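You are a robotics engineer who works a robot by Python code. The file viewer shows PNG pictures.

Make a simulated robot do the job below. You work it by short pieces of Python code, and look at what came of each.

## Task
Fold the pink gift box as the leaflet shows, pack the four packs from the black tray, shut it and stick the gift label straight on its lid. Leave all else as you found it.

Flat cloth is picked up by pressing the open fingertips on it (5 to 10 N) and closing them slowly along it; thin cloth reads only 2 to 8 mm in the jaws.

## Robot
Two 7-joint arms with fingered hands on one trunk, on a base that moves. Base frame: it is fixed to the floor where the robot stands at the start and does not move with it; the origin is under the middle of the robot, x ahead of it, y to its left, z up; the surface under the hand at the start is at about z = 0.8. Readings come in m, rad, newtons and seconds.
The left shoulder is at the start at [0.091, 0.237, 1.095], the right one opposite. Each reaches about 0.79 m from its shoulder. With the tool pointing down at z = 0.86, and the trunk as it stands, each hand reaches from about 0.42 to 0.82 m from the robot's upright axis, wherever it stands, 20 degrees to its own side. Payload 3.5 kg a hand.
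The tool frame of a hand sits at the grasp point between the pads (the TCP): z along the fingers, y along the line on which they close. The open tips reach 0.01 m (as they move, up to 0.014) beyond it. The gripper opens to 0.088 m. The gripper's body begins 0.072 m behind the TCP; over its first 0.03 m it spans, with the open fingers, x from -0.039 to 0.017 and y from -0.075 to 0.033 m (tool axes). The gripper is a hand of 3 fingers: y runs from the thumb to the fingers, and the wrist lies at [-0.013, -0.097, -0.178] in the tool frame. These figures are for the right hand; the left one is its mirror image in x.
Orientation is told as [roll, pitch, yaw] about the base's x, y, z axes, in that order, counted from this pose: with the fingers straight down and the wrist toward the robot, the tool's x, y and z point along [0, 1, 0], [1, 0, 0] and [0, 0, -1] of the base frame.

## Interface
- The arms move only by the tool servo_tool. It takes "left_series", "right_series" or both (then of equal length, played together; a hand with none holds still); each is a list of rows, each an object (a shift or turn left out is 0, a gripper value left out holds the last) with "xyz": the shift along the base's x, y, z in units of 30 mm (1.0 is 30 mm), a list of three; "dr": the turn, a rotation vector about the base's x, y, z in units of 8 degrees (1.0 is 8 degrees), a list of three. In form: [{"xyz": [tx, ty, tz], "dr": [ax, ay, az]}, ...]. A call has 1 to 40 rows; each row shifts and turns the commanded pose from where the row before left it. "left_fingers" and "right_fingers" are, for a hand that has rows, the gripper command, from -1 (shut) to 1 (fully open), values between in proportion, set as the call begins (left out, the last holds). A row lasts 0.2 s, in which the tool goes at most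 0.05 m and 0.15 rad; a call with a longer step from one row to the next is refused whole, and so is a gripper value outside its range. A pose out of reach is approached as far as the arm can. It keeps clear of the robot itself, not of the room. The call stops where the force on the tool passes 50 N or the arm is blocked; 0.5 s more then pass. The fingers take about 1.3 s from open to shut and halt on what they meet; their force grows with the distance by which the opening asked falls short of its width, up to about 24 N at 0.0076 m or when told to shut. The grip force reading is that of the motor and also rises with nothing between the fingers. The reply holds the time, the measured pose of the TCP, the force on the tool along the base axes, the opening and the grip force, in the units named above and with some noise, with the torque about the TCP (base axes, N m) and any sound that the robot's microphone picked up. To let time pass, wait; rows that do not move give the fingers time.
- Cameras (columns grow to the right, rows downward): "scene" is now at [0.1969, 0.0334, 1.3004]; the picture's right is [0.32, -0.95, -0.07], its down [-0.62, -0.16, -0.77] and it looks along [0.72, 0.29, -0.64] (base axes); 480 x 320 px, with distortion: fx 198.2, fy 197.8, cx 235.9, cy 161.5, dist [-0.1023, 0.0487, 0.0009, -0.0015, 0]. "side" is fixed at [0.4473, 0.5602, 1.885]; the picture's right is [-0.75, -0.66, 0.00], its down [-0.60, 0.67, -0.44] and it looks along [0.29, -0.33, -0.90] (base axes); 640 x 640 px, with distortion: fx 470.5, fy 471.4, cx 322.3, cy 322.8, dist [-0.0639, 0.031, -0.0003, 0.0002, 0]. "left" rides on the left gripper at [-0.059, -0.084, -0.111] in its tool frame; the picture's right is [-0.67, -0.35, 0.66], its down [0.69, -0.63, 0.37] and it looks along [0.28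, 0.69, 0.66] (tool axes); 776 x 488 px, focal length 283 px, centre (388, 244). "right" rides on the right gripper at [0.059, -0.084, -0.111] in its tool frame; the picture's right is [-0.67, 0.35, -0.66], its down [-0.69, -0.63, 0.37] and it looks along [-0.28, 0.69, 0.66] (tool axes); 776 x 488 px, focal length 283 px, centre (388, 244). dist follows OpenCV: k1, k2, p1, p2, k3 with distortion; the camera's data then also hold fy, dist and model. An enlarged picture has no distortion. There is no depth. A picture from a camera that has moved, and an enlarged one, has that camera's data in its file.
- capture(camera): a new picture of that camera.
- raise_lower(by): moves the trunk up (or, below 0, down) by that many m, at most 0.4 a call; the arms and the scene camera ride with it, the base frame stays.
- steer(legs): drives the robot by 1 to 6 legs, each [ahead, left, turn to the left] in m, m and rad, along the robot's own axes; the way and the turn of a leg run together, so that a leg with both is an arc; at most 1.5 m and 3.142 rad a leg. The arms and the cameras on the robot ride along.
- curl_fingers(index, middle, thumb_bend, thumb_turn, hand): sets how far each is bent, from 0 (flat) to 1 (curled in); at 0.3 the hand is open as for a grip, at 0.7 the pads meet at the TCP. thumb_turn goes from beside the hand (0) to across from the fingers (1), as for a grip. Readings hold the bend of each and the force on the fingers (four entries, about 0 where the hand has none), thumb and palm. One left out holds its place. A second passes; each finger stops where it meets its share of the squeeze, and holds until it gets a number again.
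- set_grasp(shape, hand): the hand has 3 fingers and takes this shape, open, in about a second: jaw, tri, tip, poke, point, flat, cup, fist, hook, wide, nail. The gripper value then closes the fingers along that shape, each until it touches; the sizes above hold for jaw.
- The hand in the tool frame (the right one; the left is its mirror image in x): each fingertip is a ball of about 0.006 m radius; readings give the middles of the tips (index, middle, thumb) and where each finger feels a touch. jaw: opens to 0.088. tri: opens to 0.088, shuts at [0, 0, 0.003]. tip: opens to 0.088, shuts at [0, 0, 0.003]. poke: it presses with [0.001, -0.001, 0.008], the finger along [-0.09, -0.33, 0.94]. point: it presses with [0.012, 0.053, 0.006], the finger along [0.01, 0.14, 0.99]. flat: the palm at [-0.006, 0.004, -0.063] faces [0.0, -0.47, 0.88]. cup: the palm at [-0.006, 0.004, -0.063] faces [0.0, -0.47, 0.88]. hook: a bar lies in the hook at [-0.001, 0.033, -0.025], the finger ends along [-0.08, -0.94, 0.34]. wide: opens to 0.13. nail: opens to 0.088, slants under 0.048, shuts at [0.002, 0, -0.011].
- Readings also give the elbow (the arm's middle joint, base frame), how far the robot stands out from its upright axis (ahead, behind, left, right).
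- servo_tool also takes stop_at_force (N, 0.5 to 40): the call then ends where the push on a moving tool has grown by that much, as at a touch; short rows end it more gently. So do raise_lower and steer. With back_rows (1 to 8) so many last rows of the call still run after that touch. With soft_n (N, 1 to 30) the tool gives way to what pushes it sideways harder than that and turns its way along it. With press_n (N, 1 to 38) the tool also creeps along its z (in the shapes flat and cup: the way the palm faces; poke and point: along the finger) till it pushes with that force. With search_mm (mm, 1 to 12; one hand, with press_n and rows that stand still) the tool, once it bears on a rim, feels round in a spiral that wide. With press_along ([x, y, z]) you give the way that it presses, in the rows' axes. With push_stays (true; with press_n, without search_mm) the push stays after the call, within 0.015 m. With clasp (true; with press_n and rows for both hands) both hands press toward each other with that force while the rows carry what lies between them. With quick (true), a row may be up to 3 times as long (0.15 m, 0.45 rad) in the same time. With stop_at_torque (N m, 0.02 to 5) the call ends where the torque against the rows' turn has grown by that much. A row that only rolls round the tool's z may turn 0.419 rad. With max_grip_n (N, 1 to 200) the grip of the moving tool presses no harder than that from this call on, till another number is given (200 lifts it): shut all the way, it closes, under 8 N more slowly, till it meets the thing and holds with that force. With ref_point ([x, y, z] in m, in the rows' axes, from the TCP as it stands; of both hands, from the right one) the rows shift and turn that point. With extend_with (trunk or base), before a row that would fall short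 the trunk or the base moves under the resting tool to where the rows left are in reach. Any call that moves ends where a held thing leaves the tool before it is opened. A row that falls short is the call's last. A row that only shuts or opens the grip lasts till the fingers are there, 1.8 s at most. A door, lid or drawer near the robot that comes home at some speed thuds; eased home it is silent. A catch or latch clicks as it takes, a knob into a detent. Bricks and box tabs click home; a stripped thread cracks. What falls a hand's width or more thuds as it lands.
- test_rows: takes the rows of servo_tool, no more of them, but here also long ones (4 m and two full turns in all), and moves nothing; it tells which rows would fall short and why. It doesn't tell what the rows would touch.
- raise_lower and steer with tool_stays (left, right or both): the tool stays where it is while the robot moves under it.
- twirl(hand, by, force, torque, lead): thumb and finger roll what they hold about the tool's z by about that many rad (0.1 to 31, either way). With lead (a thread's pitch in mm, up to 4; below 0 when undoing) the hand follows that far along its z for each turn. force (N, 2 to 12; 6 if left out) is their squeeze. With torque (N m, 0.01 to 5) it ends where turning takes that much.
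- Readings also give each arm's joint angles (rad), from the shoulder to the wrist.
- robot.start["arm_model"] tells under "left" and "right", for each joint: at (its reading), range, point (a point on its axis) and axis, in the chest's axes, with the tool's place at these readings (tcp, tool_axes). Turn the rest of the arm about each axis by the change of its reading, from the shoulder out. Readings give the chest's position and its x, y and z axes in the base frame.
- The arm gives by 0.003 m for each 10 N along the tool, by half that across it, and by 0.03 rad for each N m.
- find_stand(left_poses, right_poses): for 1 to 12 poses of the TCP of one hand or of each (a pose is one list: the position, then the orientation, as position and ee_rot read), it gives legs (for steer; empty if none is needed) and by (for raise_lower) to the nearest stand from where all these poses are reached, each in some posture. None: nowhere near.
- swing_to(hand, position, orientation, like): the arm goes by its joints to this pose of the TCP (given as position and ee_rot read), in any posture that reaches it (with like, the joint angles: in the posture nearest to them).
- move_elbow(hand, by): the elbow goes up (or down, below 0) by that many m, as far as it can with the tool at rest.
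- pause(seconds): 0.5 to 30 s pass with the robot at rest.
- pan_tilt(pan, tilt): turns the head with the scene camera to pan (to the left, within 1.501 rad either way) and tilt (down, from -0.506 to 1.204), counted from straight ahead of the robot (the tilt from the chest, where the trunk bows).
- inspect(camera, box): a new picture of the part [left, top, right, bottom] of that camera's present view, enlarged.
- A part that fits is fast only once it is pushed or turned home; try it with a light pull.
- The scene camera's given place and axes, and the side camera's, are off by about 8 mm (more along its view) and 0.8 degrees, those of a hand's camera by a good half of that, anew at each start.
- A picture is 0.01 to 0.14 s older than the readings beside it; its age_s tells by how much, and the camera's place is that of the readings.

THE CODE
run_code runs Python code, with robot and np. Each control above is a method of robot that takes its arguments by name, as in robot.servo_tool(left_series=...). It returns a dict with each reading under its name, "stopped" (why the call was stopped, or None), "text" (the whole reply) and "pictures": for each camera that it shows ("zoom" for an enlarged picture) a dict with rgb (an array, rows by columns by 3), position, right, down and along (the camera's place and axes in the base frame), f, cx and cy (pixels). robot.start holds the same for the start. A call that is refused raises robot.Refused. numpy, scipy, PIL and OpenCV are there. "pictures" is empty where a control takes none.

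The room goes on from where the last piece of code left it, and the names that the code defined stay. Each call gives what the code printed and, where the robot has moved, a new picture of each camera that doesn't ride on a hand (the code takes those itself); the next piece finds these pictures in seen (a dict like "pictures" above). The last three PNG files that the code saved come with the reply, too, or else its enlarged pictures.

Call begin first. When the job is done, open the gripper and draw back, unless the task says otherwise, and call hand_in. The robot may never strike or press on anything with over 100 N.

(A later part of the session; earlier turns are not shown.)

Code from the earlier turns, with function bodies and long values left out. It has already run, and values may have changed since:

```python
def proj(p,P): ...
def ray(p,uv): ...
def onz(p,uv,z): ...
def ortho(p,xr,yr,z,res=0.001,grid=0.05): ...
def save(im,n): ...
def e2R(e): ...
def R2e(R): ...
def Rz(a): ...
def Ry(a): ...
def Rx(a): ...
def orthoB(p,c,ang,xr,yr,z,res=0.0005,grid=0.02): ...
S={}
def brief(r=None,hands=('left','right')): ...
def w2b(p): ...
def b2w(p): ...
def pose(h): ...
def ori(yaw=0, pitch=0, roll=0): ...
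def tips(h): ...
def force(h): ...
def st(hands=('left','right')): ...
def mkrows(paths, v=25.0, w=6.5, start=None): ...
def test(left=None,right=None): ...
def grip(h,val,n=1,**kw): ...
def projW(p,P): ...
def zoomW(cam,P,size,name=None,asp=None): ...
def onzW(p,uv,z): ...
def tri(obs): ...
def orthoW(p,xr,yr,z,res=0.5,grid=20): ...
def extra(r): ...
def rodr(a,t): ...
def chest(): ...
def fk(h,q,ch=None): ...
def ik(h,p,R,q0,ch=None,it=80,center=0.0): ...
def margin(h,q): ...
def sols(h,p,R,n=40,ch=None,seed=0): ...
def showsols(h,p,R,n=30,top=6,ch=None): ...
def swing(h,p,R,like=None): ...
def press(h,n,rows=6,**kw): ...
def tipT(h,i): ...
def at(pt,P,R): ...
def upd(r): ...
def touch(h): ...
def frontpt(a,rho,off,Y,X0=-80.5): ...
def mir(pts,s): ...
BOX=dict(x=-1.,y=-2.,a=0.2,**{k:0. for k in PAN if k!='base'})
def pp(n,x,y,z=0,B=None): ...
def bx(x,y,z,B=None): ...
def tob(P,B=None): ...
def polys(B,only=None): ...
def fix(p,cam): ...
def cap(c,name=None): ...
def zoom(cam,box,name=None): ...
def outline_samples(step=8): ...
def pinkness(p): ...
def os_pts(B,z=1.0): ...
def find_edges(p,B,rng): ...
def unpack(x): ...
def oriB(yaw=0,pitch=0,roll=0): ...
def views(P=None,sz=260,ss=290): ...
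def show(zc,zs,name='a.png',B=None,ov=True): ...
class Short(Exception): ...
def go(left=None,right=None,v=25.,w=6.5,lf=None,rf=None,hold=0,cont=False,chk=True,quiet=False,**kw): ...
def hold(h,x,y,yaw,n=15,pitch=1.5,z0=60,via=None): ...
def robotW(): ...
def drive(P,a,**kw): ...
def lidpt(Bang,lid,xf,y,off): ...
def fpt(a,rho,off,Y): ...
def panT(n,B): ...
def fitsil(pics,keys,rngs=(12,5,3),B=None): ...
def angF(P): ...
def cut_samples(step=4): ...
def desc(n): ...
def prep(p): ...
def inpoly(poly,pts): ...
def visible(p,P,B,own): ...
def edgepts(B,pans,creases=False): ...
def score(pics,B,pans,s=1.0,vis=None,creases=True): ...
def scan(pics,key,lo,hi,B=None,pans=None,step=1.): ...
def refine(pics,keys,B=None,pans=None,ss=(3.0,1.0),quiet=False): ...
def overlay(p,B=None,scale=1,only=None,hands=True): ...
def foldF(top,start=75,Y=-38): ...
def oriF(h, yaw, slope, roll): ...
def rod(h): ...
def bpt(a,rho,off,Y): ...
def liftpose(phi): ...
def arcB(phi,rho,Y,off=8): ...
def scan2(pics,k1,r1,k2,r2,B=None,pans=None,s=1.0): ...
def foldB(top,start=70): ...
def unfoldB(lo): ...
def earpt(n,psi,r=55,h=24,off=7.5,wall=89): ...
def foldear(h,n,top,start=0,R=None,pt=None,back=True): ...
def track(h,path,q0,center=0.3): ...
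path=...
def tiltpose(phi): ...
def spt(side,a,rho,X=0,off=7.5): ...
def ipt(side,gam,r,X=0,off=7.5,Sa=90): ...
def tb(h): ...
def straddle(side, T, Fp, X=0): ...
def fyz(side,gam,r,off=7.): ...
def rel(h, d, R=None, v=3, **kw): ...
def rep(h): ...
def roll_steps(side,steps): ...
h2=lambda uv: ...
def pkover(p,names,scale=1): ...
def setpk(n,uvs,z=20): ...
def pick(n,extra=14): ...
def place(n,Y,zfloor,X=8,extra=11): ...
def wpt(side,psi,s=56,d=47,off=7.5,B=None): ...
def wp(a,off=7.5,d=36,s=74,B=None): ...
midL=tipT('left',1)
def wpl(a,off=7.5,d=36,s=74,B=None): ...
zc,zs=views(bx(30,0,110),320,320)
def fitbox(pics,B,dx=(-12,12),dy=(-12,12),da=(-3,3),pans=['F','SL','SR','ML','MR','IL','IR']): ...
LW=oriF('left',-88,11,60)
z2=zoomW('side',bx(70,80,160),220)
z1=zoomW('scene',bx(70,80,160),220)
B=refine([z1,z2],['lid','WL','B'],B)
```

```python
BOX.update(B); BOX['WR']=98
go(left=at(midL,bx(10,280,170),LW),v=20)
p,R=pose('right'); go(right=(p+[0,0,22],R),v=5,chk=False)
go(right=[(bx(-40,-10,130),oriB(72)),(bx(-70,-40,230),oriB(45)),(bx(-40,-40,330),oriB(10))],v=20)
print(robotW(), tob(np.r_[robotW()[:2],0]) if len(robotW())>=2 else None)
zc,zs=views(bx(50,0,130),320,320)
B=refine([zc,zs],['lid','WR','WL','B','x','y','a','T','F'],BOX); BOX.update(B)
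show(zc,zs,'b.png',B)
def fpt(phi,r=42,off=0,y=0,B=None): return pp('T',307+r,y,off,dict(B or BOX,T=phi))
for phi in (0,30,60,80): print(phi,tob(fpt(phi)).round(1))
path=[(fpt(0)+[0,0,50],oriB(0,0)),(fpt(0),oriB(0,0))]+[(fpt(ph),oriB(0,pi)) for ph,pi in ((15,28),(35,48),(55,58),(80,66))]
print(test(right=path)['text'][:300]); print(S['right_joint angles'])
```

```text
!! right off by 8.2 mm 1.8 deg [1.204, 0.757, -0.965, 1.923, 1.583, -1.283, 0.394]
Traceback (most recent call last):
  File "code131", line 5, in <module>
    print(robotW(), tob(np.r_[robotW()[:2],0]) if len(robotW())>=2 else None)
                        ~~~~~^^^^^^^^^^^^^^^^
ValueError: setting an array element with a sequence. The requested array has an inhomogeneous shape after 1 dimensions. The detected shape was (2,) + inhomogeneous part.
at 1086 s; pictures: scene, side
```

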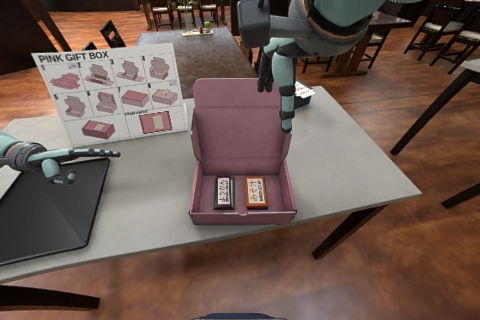

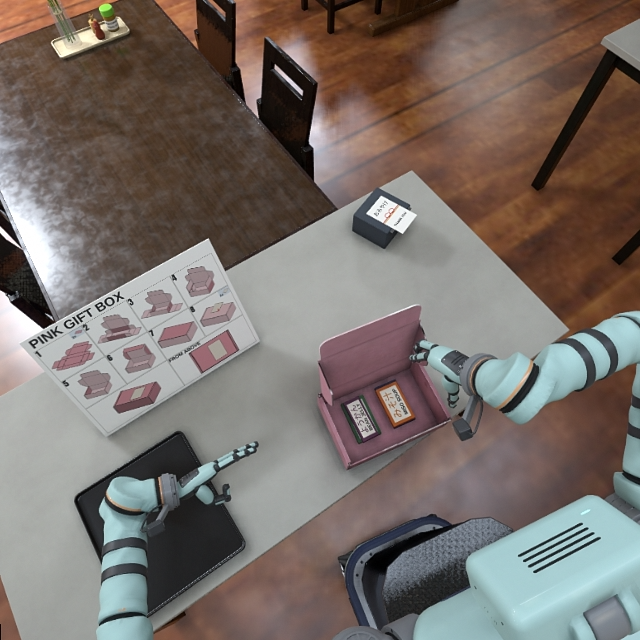

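```python
rw=robotW(); print(rw, tob(np.r_[rw[0][:2],0]))
zc,zs=views(bx(50,0,130),320,320)
B=refine([zc,zs],['lid','WR','WL','B','x','y','a','T','F'],BOX); BOX.update(B)
show(zc,zs,'b.png',B)
def fpt(phi,r=42,off=0,y=0,B=None): return pp('T',307+r,y,off,dict(B or BOX,T=phi))
for phi in (0,30,60,80): print(phi,tob(fpt(phi)).round(1))
path=[(fpt(0)+[0,0,50],oriB(0,0)),(fpt(0),oriB(0,0))]+[(fpt(ph),oriB(0,pi)) for ph,pi in ((15,28),(35,48),(55,58),(80,66))]
test(right=path); print(S['right_joint angles'])
print(track('right',[pose('right')]+path,S['right_joint angles']))
```

```text
(array([-536.877, -104.144]), np.float64(8.059603439599869)) [-478.134   13.141    0.   ]
refine {'lid': 0.2, 'WR': 97.3, 'WL': 89.6, 'B': 83.8, 'x': -62.3, 'y': -41.0, 'a': 9.1, 'T': 1.3, 'F': 87.1} score 55.0
0 [107.8   0.2 269.6]
30 [ 86.3   0.2 266.2]
60 [ 69.4   0.2 252.5]
80 [ 63.    0.1 239.4]
every row is in reach
right fingertips at the last pose, as now bent (base frame): [[0.618, 0.229, 1.083], [0.613, 0.216, 1.083], [0.579, 0.243, 0.993]]
[2.176, 1.031, -1.173, 2.068, 2.155, -1.876, 1.969]
[(array([ 2.221,  1.039, -1.241,  2.055,  2.139, -1.809,  1.925]), True, np.float64(0.4584183341512995)), (array([ 2.128,  0.696, -1.297,  1.407,  1.937, -1.802,  1.737]), True, np.float64(0.8392118819728718)), (array([ 2.047,  0.704, -1.328,  1.502,  1.834, -1.732,  1.789]), True, np.float64(0.9201578053131225)), (array([ 2.007,  0.776, -1.405,  1.924,  1.297, -1.802,  2.226]), True, np.float64(0.5887852219519956)), (array([ 1.721,  0.698, -1.284,  2.097,  0.891, -2.163,  2.376]), True, np.float64(0.41663338765357105)), (array([ 1.421,  0.585, -1.134,  2.136,  0.455, -2.185,  2.152]), True, np.float64(0.37740727128615426)), (array([ 1.236,  0.521, -1.115,  2.128,  0.052, -2.045,  1.995]), True,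 np.float64(0.3852635739926047))]
at 1091 s; pictures: scene, side, b.png
```

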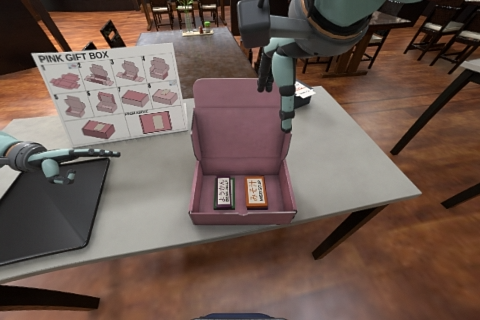

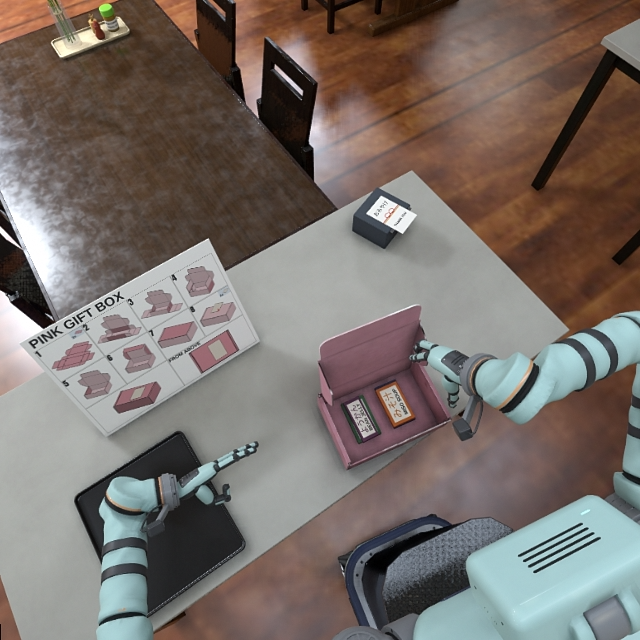

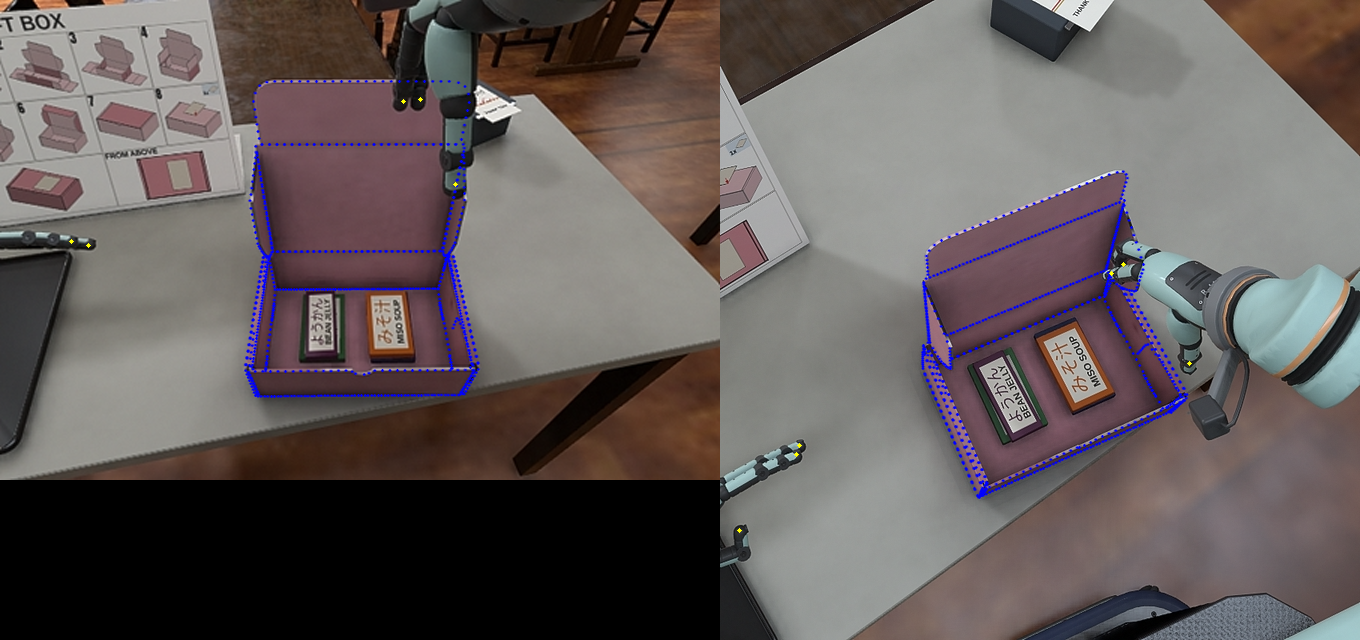

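```python
z2=zoomW('side',bx(10,0,25),110); z1=zoomW('scene',bx(10,0,25),110)
show(z1,z2,'a.png',ov=False)
p=cap('right','r.png')
```

```text
at 1094 s; pictures: a.png, r.png
```

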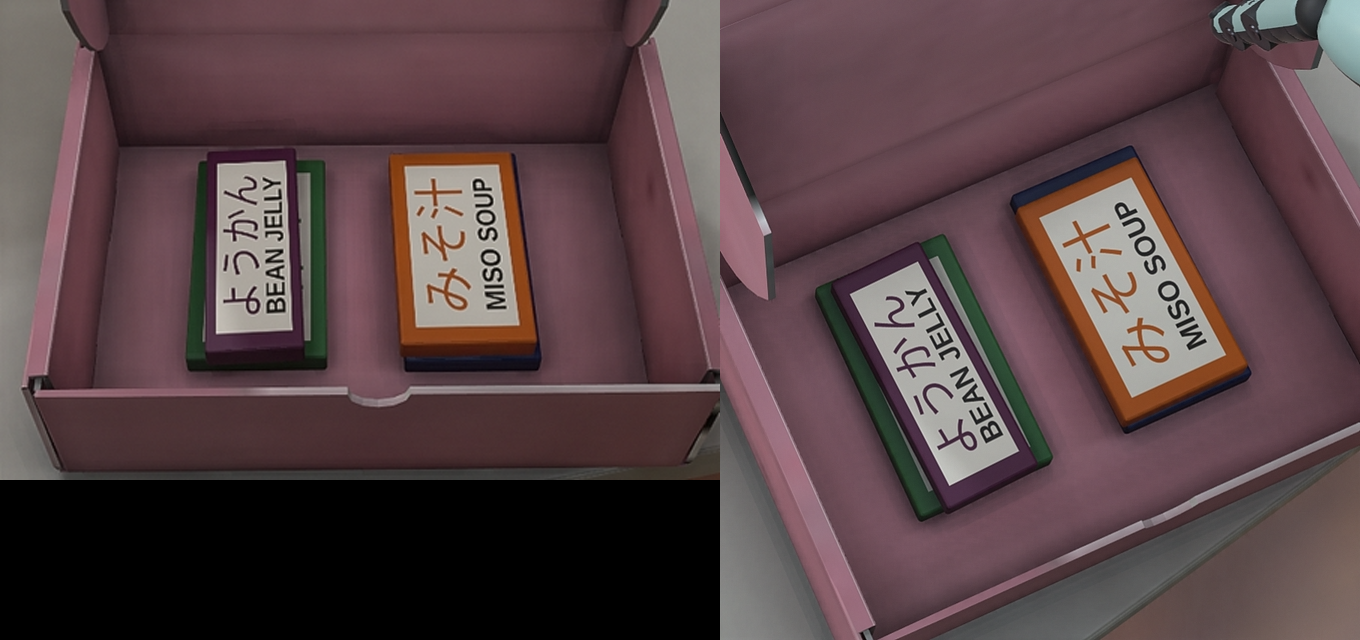

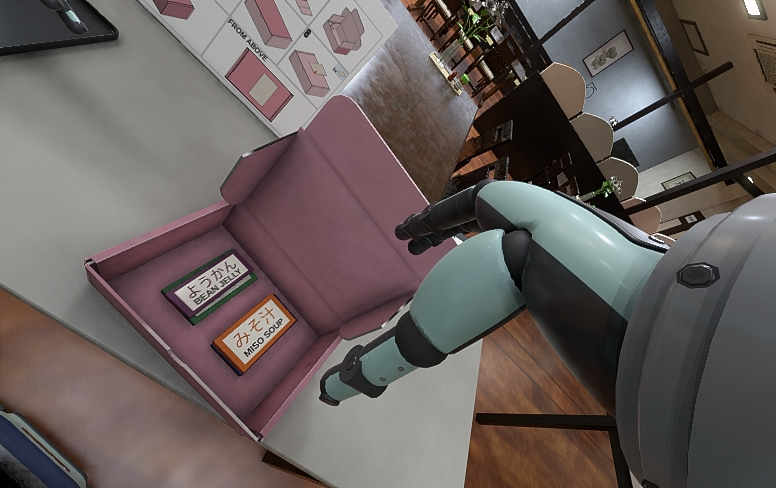

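```python
P=fpt(1,r=42,off=0,y=-5)
Rp=oriB(0,2)
go(right=[(bx(20,-20,345),oriB(0,2)),(P+[0,0,65],Rp)],v=20,rf=0.0)
go(right=(P,Rp),v=8); rep('right')
grip('right',-1); upd(robot.pause(seconds=0.5)); rep('right'); print([tob(t).round(1) if t is not None else None for t in touch('right')])
z2=zoomW('side',bx(90,0,240),160); z1=zoomW('scene',bx(90,0,240),160)
show(z1,z2,'a.png',BOX)
p=cap('left','l.png')
```

```text
w 0.0436 [0.0, 0.0, 0.0, 0.0, 0.1, 0.0] [[134.4, 1.6, 266.5], [133.8, -12.5, 266.0], [78.1, -2.0, 264.7]] F [ 0.1  0.4 -0.2]
w 0.0003 [12.3, 8.1, 0.0, 0.1, 20.4, 0.0] [[108.6, 1.1, 267.3], [108.7, -12.7, 265.5], [98.3, -3.3, 267.7]] F [-0.1 -0.5 -0.3]
[array([104.5,   0.4, 267.7]), array([105.4, -11.6, 265.6]), array([102.4,  -3.1, 266.3])]
at 1104 s; pictures: scene, side, a.png, l.png
```

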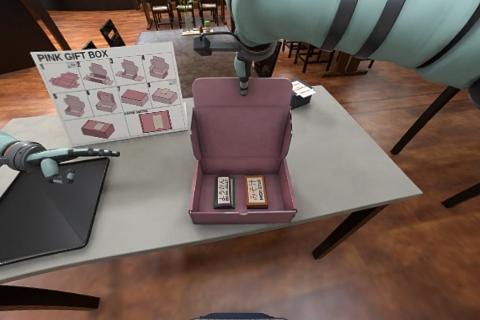

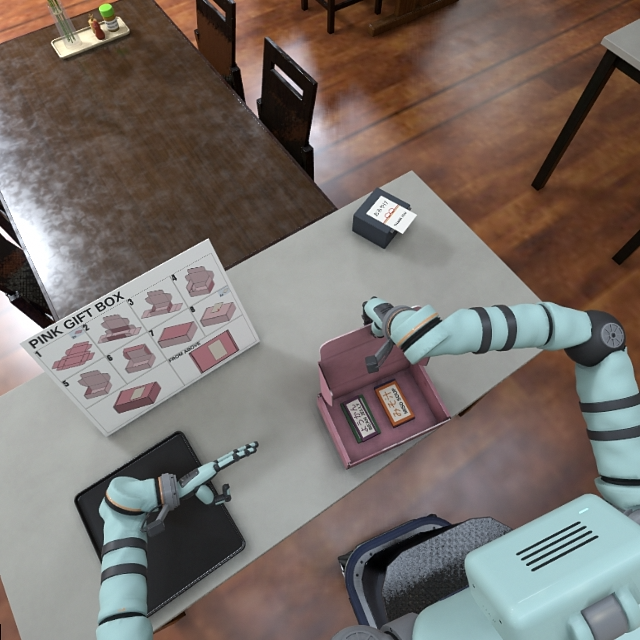

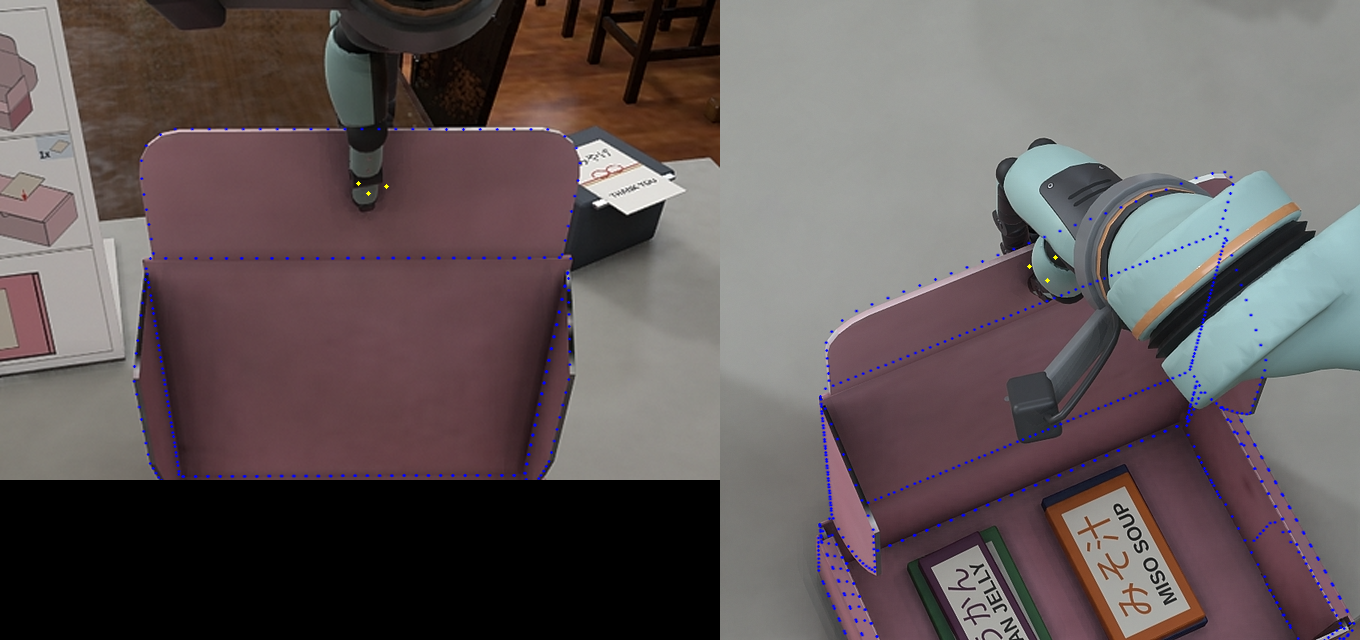

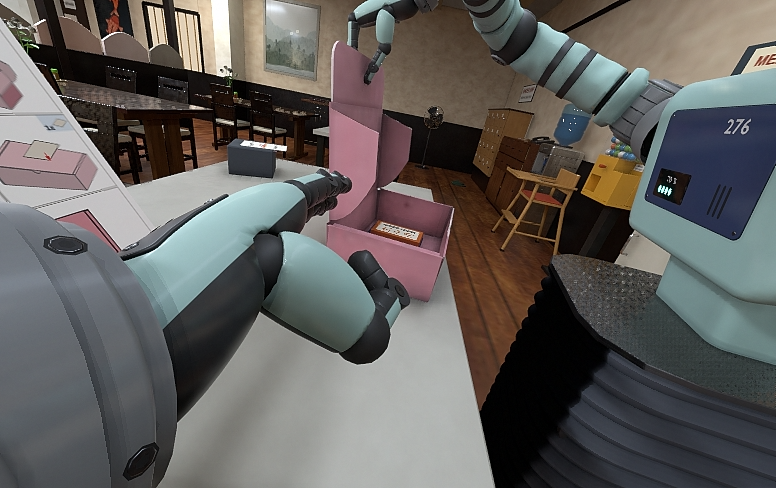

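```python
p,R=pose('right'); Pc=bx(103.5,-4,266.8); ptT=R.T@(Pc-p); print(ptT)
rr=40.0
def fold_to(ph,pi,lid=4,dz=-1.0,v=4):
    Bq=dict(BOX,lid=lid)
    P=fpt(ph,r=rr,y=-4,B=Bq)+[0,0,dz]
    go(right=at(ptT,P,oriB(0,pi)),v=v,w=4); print(ph,pi,tob(P).round(1),end=' '); rep('right')
for ph,pi,lid in ((8,15,2),(20,30,3),(33,42,4),(45,50,4)):
    fold_to(ph,pi,lid)
    if np.linalg.norm(force('right'))>22: break
zl=zoom('left',[250,0,500,320],'l.png')
zc,zs=views(bx(60,0,170),300,300)
B=scan([zc,zs,zl],'lid',-20,30,dict(BOX,T=45),pans=['lid','WL','WR'])
B=scan([zc,zs,zl],'T',0,90,B)
B=refine([zc,zs],['lid','T','B','x','y','a'],B)
show(zc,zs,'b.png',B)
```

```text
[-0.064 -2.134  2.125]
8 15 [ 95.9  -3.8 267.2] w 0.0002 [12.6, 9.6, 0.1, 0.1, 22.4, 0.1] [[99.9, 0.6, 269.0], [100.9, -15.0, 267.6], [91.0, -4.0, 268.9]] F [ 0.2 -0.9 -0.8]
20 30 [ 84.3  -3.8 265.8] w 0.0002 [15.0, 10.7, 0.1, 0.0, 26.1, 0.1] [[90.9, 2.5, 268.9], [91.0, -13.3, 268.3], [82.3, -2.1, 266.4]] F [-0.4 -0.3  0.6]
33 42 [ 72.7  -3.8 261.9] w 0.0002 [16.6, 10.9, 0.0, 0.0, 26.2, 0.0] [[76.0, 0.9, 265.7], [74.7, -12.5, 264.6], [66.6, -4.7, 261.1]] F [-0.9  1.8  6.9]
45 50 [ 66.   -3.8 256.9] w 0.0002 [17.0, 11.9, 0.0, 0.0, 24.6, 0.0] [[70.6, 1.1, 263.8], [70.9, -12.9, 263.4], [62.8, -5.2, 257.8]] F [-1.9 -0.2 13.1]
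scan lid [(6.0, 0.83)]
scan T [(31.0, 1.22), (22.0, 0.75), (87.0, 0.71)]
refine {'lid': 7.3, 'T': 27.4, 'B': 85.0, 'x': -57.5, 'y': -40.3, 'a': 9.2} score 42.8
at 1109 s; pictures: scene, side, l.png, b.png
```

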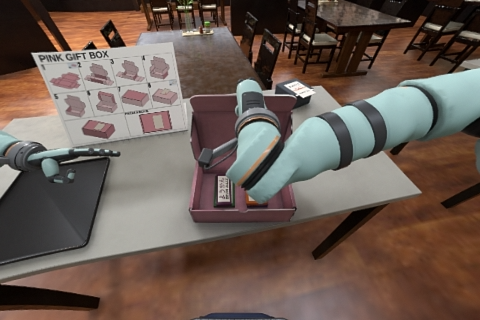

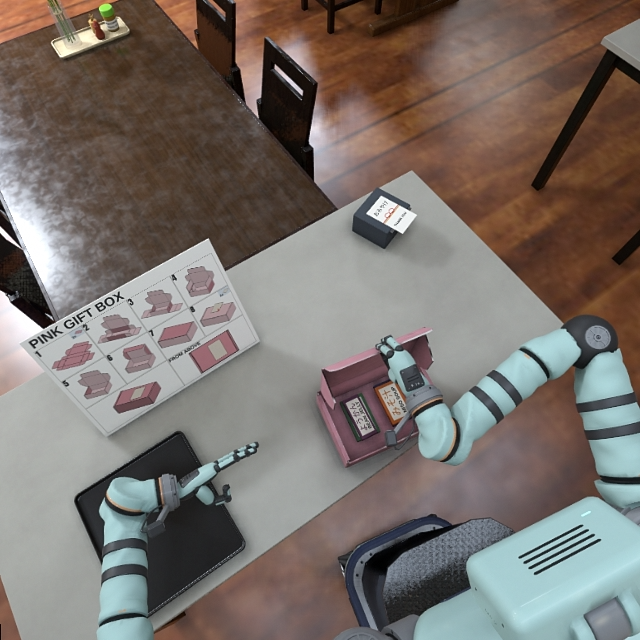

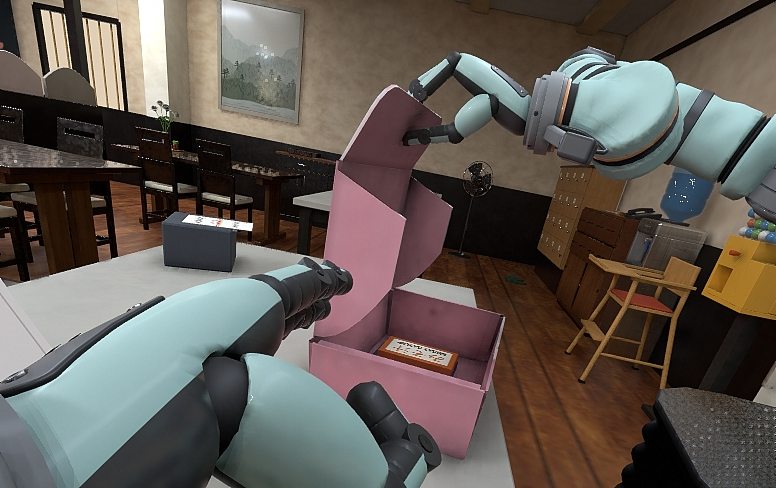

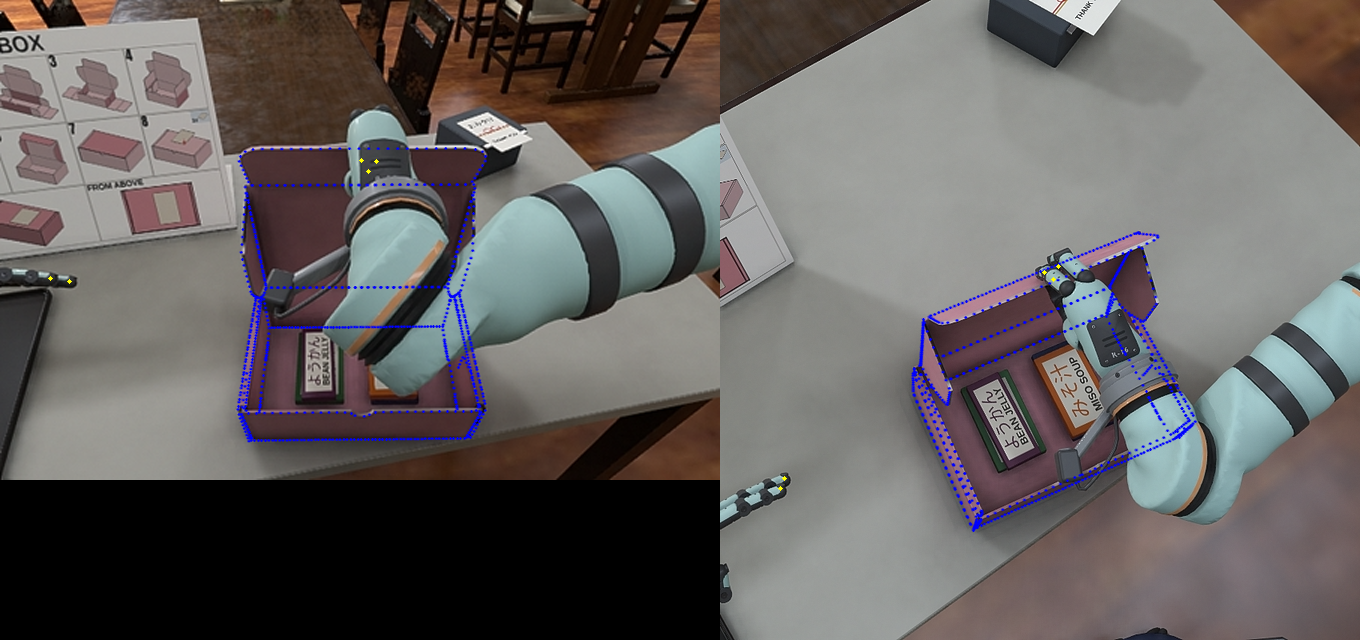

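```python
B3=refine([zc,zs,zl],['lid','T','B','x','y','a','tb'],dict(B,x=-61,tb=1.0))
save(overlay(zl,B3),'l.png')
B4=refine([zc,zs,zl],['lid','T','B','x','y','a','tb'],dict(B,x=-57.5,tb=0.0))
```

```text
refine {'lid': 8.1, 'T': 27.5, 'B': 85.0, 'x': -56.7, 'y': -40.1, 'a': 9.0, 'tb': 0.6} score 67.6
refine {'lid': 7.7, 'T': 27.3, 'B': 85.1, 'x': -55.9, 'y': -40.2, 'a': 9.1, 'tb': 0.2} score 67.3
at 1109 s; pictures: l.png
```

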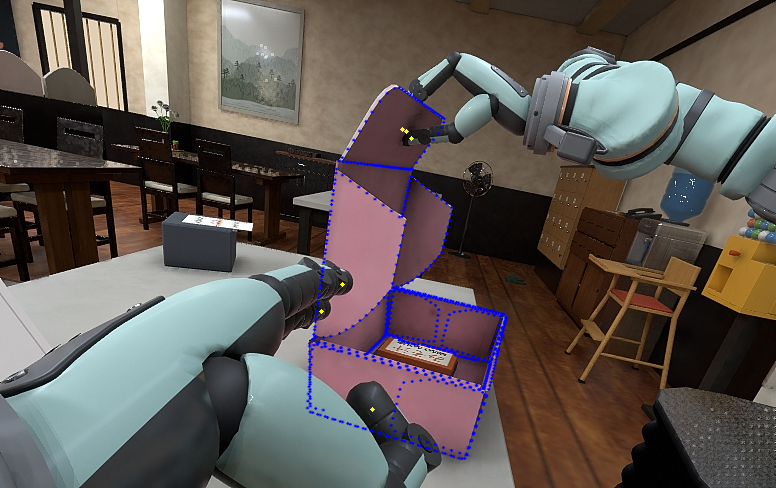

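```python
BOX.update(x=-56.5,y=-40.2,a=9.1,B=85)
rr=38.5
def fold_to(ph,pi,lid=4,dz=-1.0,v=4):
    Bq=dict(BOX,lid=lid)
    P=fpt(ph,r=rr,y=-4,B=Bq)+[0,0,dz]
    go(right=at(ptT,P,oriB(0,pi)),v=v,w=4,cont=True); print(ph,pi,tob(P).round(1),end=' '); rep('right')
for ph,pi,lid in ((52,58,6),(64,65,6),(76,70,6)):
    fold_to(ph,pi,lid,dz=0)
    if np.linalg.norm(force('right'))>22: break
zl=zoom('left',[250,0,500,320],'l.png')
zc,zs=views(bx(60,0,170),300,300)
B=scan([zc,zs,zl],'lid',-20,30,dict(BOX,T=70),pans=['lid','WL','WR'])
B=scan([zc,zs,zl],'T',30,110,B)
B=refine([zc,zs,zl],['lid','T','B','x','y','a','tb'],B)
save(overlay(zl,B),'l.png')
```

```text
52 58 [ 52.4  -3.8 252. ] w 0.0003 [15.9, 13.2, 0.0, 0.1, 22.5, 0.0] [[55.0, 1.8, 259.7], [56.0, -13.3, 258.2], [48.7, -4.0, 252.1]] F [-1.7  0.1 12.6]
64 65 [ 48.3  -3.9 245.1] w 0.0 [15.0, 14.4, 0.0, 0.0, 20.6, 0.1] [[50.7, 2.7, 255.3], [52.7, -11.8, 254.8], [45.4, -3.1, 247.0]] F [-2.9  1.7 11.2]
76 70 [ 45.7  -3.9 237.5] w 0.0 [14.0, 13.6, 0.0, 0.1, 19.9, 0.1] [[47.1, 0.7, 245.6], [47.0, -13.5, 246.6], [41.5, -3.3, 237.8]] F [-1.4  1.9  8. ]
scan lid [(7.0, 0.86), (-9.0, 0.32), (28.0, 0.3)]
scan T [(70.0, 1.53), (77.0, 0.92), (86.0, 0.86)]
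refine {'lid': 6.6, 'T': 69.8, 'B': 84.8, 'x': -57.0, 'y': -40.6, 'a': 9.3, 'tb': -0.4} score 71.8
at 1112 s; pictures: scene, side, l.png
```

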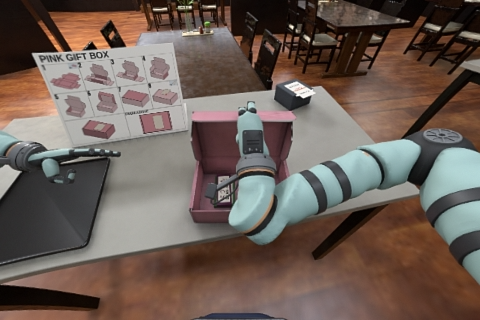

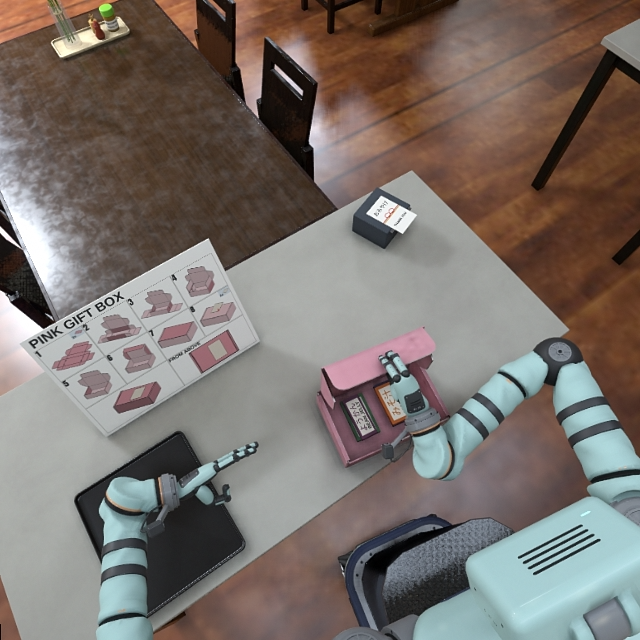

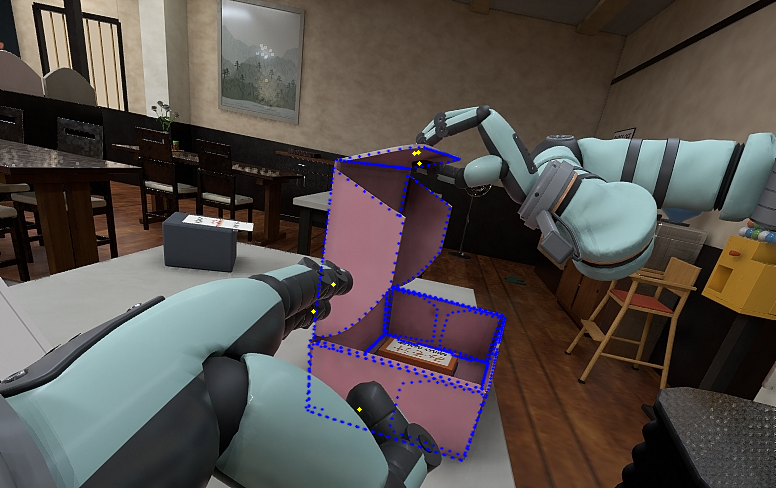

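```python
for ph,pi,lid in ((85,74,6),(92,76,6)):
    fold_to(ph,pi,lid,dz=0)
zl=zoom('left',[250,0,500,320],'l.png')
B=scan([zl],'T',60,110,B)
B=refine([zl],['lid','T'],B)
for ph,pi,lid in ((76,70,6),(66,63,5),(60,58,4)):
    fold_to(ph,pi,lid,dz=0)
save(overlay(zl,B),'l.png')
```

```text
85 74 [ 44.8  -3.9 231.5] w 0.0 [14.3, 12.8, 0.0, 0.1, 19.3, 0.1] [[46.0, 0.4, 237.9], [46.5, -12.5, 237.3], [42.4, -2.6, 229.2]] F [-1.4  2.4  8. ]
92 76 [ 44.7  -3.9 226.8] w 0.0 [14.6, 15.2, 0.0, 0.1, 20.0, 0.0] [[45.7, -0.5, 233.2], [46.2, -13.4, 232.6], [42.5, -4.6, 223.7]] F [-0.7  2.1 10.6]
scan T [(89.0, 0.6), (86.0, 0.57), (100.0, 0.33)]
refine {'lid': 6.5, 'T': 88.9} score 27.0
76 70 [ 45.7  -3.9 237.5] w 0.0 [13.3, 11.8, 0.1, 0.0, 21.3, 0.0] [[48.7, 0.6, 239.6], [49.3, -13.3, 239.3], [46.1, -5.4, 231.4]] F [-0.1  1.6  2.7]
66 63 [ 50.7  -3.9 244.5] w 0.0 [12.3, 11.6, 0.1, 0.0, 21.6, 0.1] [[52.9, 0.4, 246.3], [53.3, -13.5, 246.0], [48.9, -5.2, 238.4]] F [0.  1.6 2.7]
60 58 [ 55.6  -3.9 248.7] w 0.0001 [11.6, 11.2, 0.1, 0.0, 22.0, 0.0] [[58.3, 0.9, 250.1], [58.7, -13.0, 249.7], [53.7, -4.7, 242.6]] F [-0.3  0.2  0.8]
at 1116 s; pictures: scene, side, l.png
```

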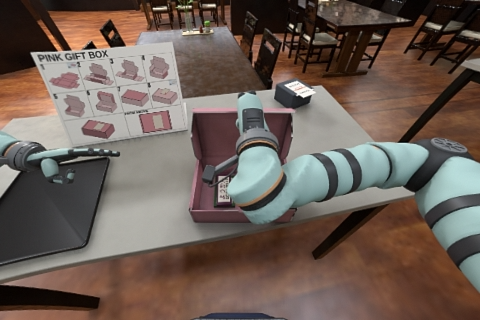

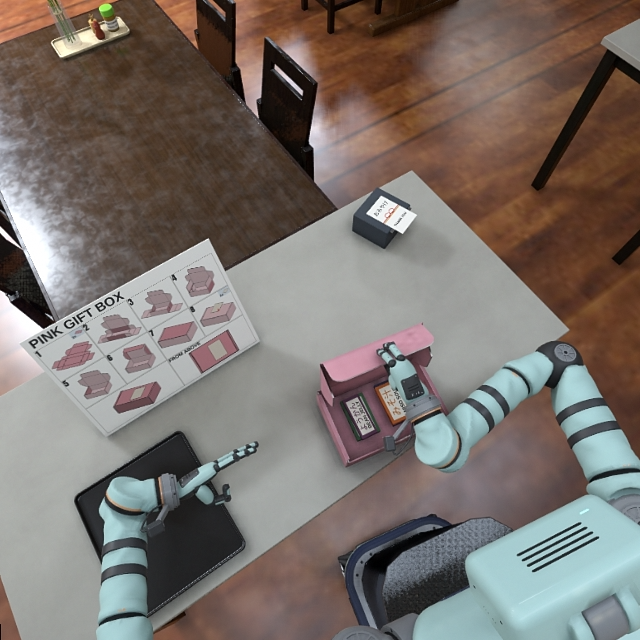

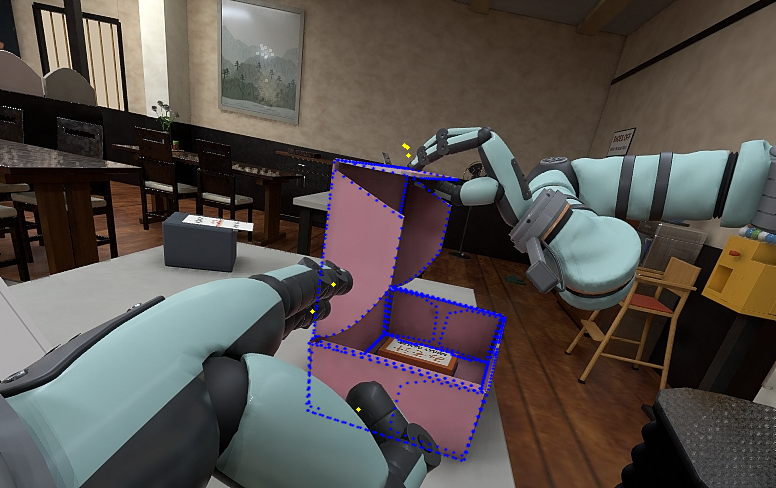

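```python
grip('right',-0.2)
p,R=pose('right')
go(right=(p-R[:,2]*55,R),v=8)
rep('right'); print(S['right_joint angles'])
zl=zoom('left',[250,0,500,320])
zc,zs=views(bx(60,0,170),300,300)
B=scan([zc,zs,zl],'lid',-20,30,dict(B,T=60),pans=['lid','WL','WR'])
B=scan([zc,zs,zl],'T',30,110,B)
B=refine([zc,zs,zl],['lid','T','B','x','y','a','WL','WR','F'],dict(B,tb=0)); BOX.update(B)
save(overlay(zl,B),'l.png')
print(tipT('right',0),tipT('right',1),tipT('right',2))
```

```text
w 0.0323 [0.0, 0.0, 0.1, 0.1, 0.1, 0.1] [[23.9, 1.8, 295.8], [24.4, -13.9, 296.0], [-1.6, -3.8, 255.4]] F [0.4 0.1 0.3]
[1.415, 0.531, -1.065, 2.337, 0.696, -2.571, 2.274]
scan lid [(1.0, 0.97), (15.0, 0.39), (19.0, 0.29)]
scan T [(56.0, 1.5), (92.0, 0.87), (109.0, 0.59)]
refine {'lid': 1.3, 'T': 56.3, 'B': 84.9, 'x': -57.4, 'y': -41.1, 'a': 8.9, 'WL': 90.1, 'WR': 96.9, 'F': 87.0} score 70.8
[ 5.8 23.1  3.7] [-9.9 23.5  4. ] [  0.2 -24.7   3.6]
at 1120 s; pictures: scene, side, l.png
```

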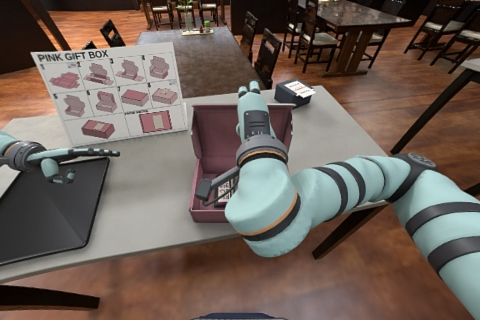

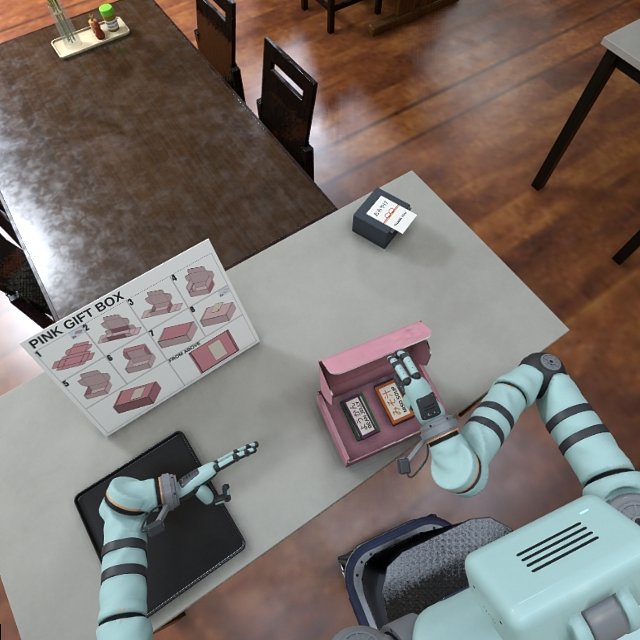

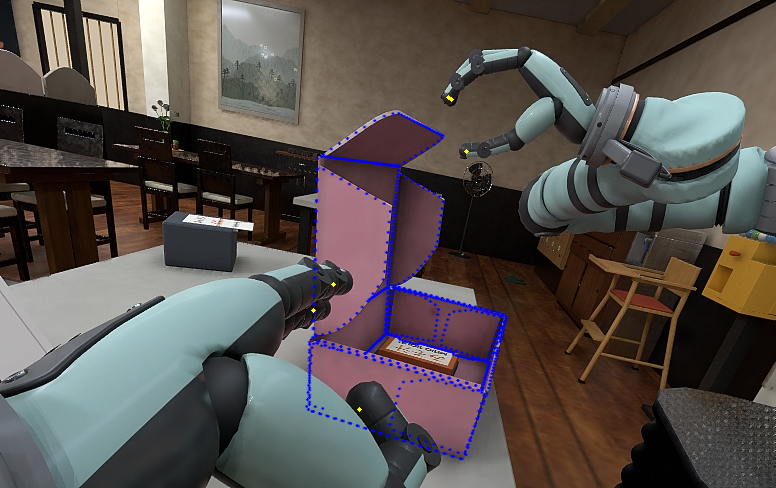

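```python
p,R=pose('right')
go(right=(bx(30,-10,340),oriB(0,20)),v=15)
drive(bx(-532,15,0),BOX['a'])
rw=robotW(); print(rw, tob(np.r_[rw[0][:2],0]))
upd(robot.set_grasp(shape='flat',hand='left')); upd(robot.pause(seconds=1.5)); print(S['left_fingertips'])
grip('right',1.0); thT=tipT('right',2); print(thT,tipT('right',0),tipT('right',1))
zc,zs=views(bx(60,0,170),300,300)
B=refine([zc,zs],['lid','T','B','x','y','a'],BOX)
show(zc,zs,'b.png',B)
```

```text
robot (array([-584.978, -109.479]), np.float64(8.861744352783024)) None
(array([-584.978, -109.479]), np.float64(8.861744352783024)) [-531.8     13.949    0.   ]
[[-0.0093, 0.0809, -0.0209], [0.0094, 0.0882, -0.0163], [-0.0345, 0.0471, -0.0401]]
[ -0.2 -50.1   1.2] [ 4.8 46.5  2.5] [-10.2  49.9   3.4]
refine {'lid': 2.1, 'T': 55.6, 'B': 84.4, 'x': -56.6, 'y': -40.5, 'a': 9.0} score 51.7
at 1127 s; pictures: scene, side, b.png
```

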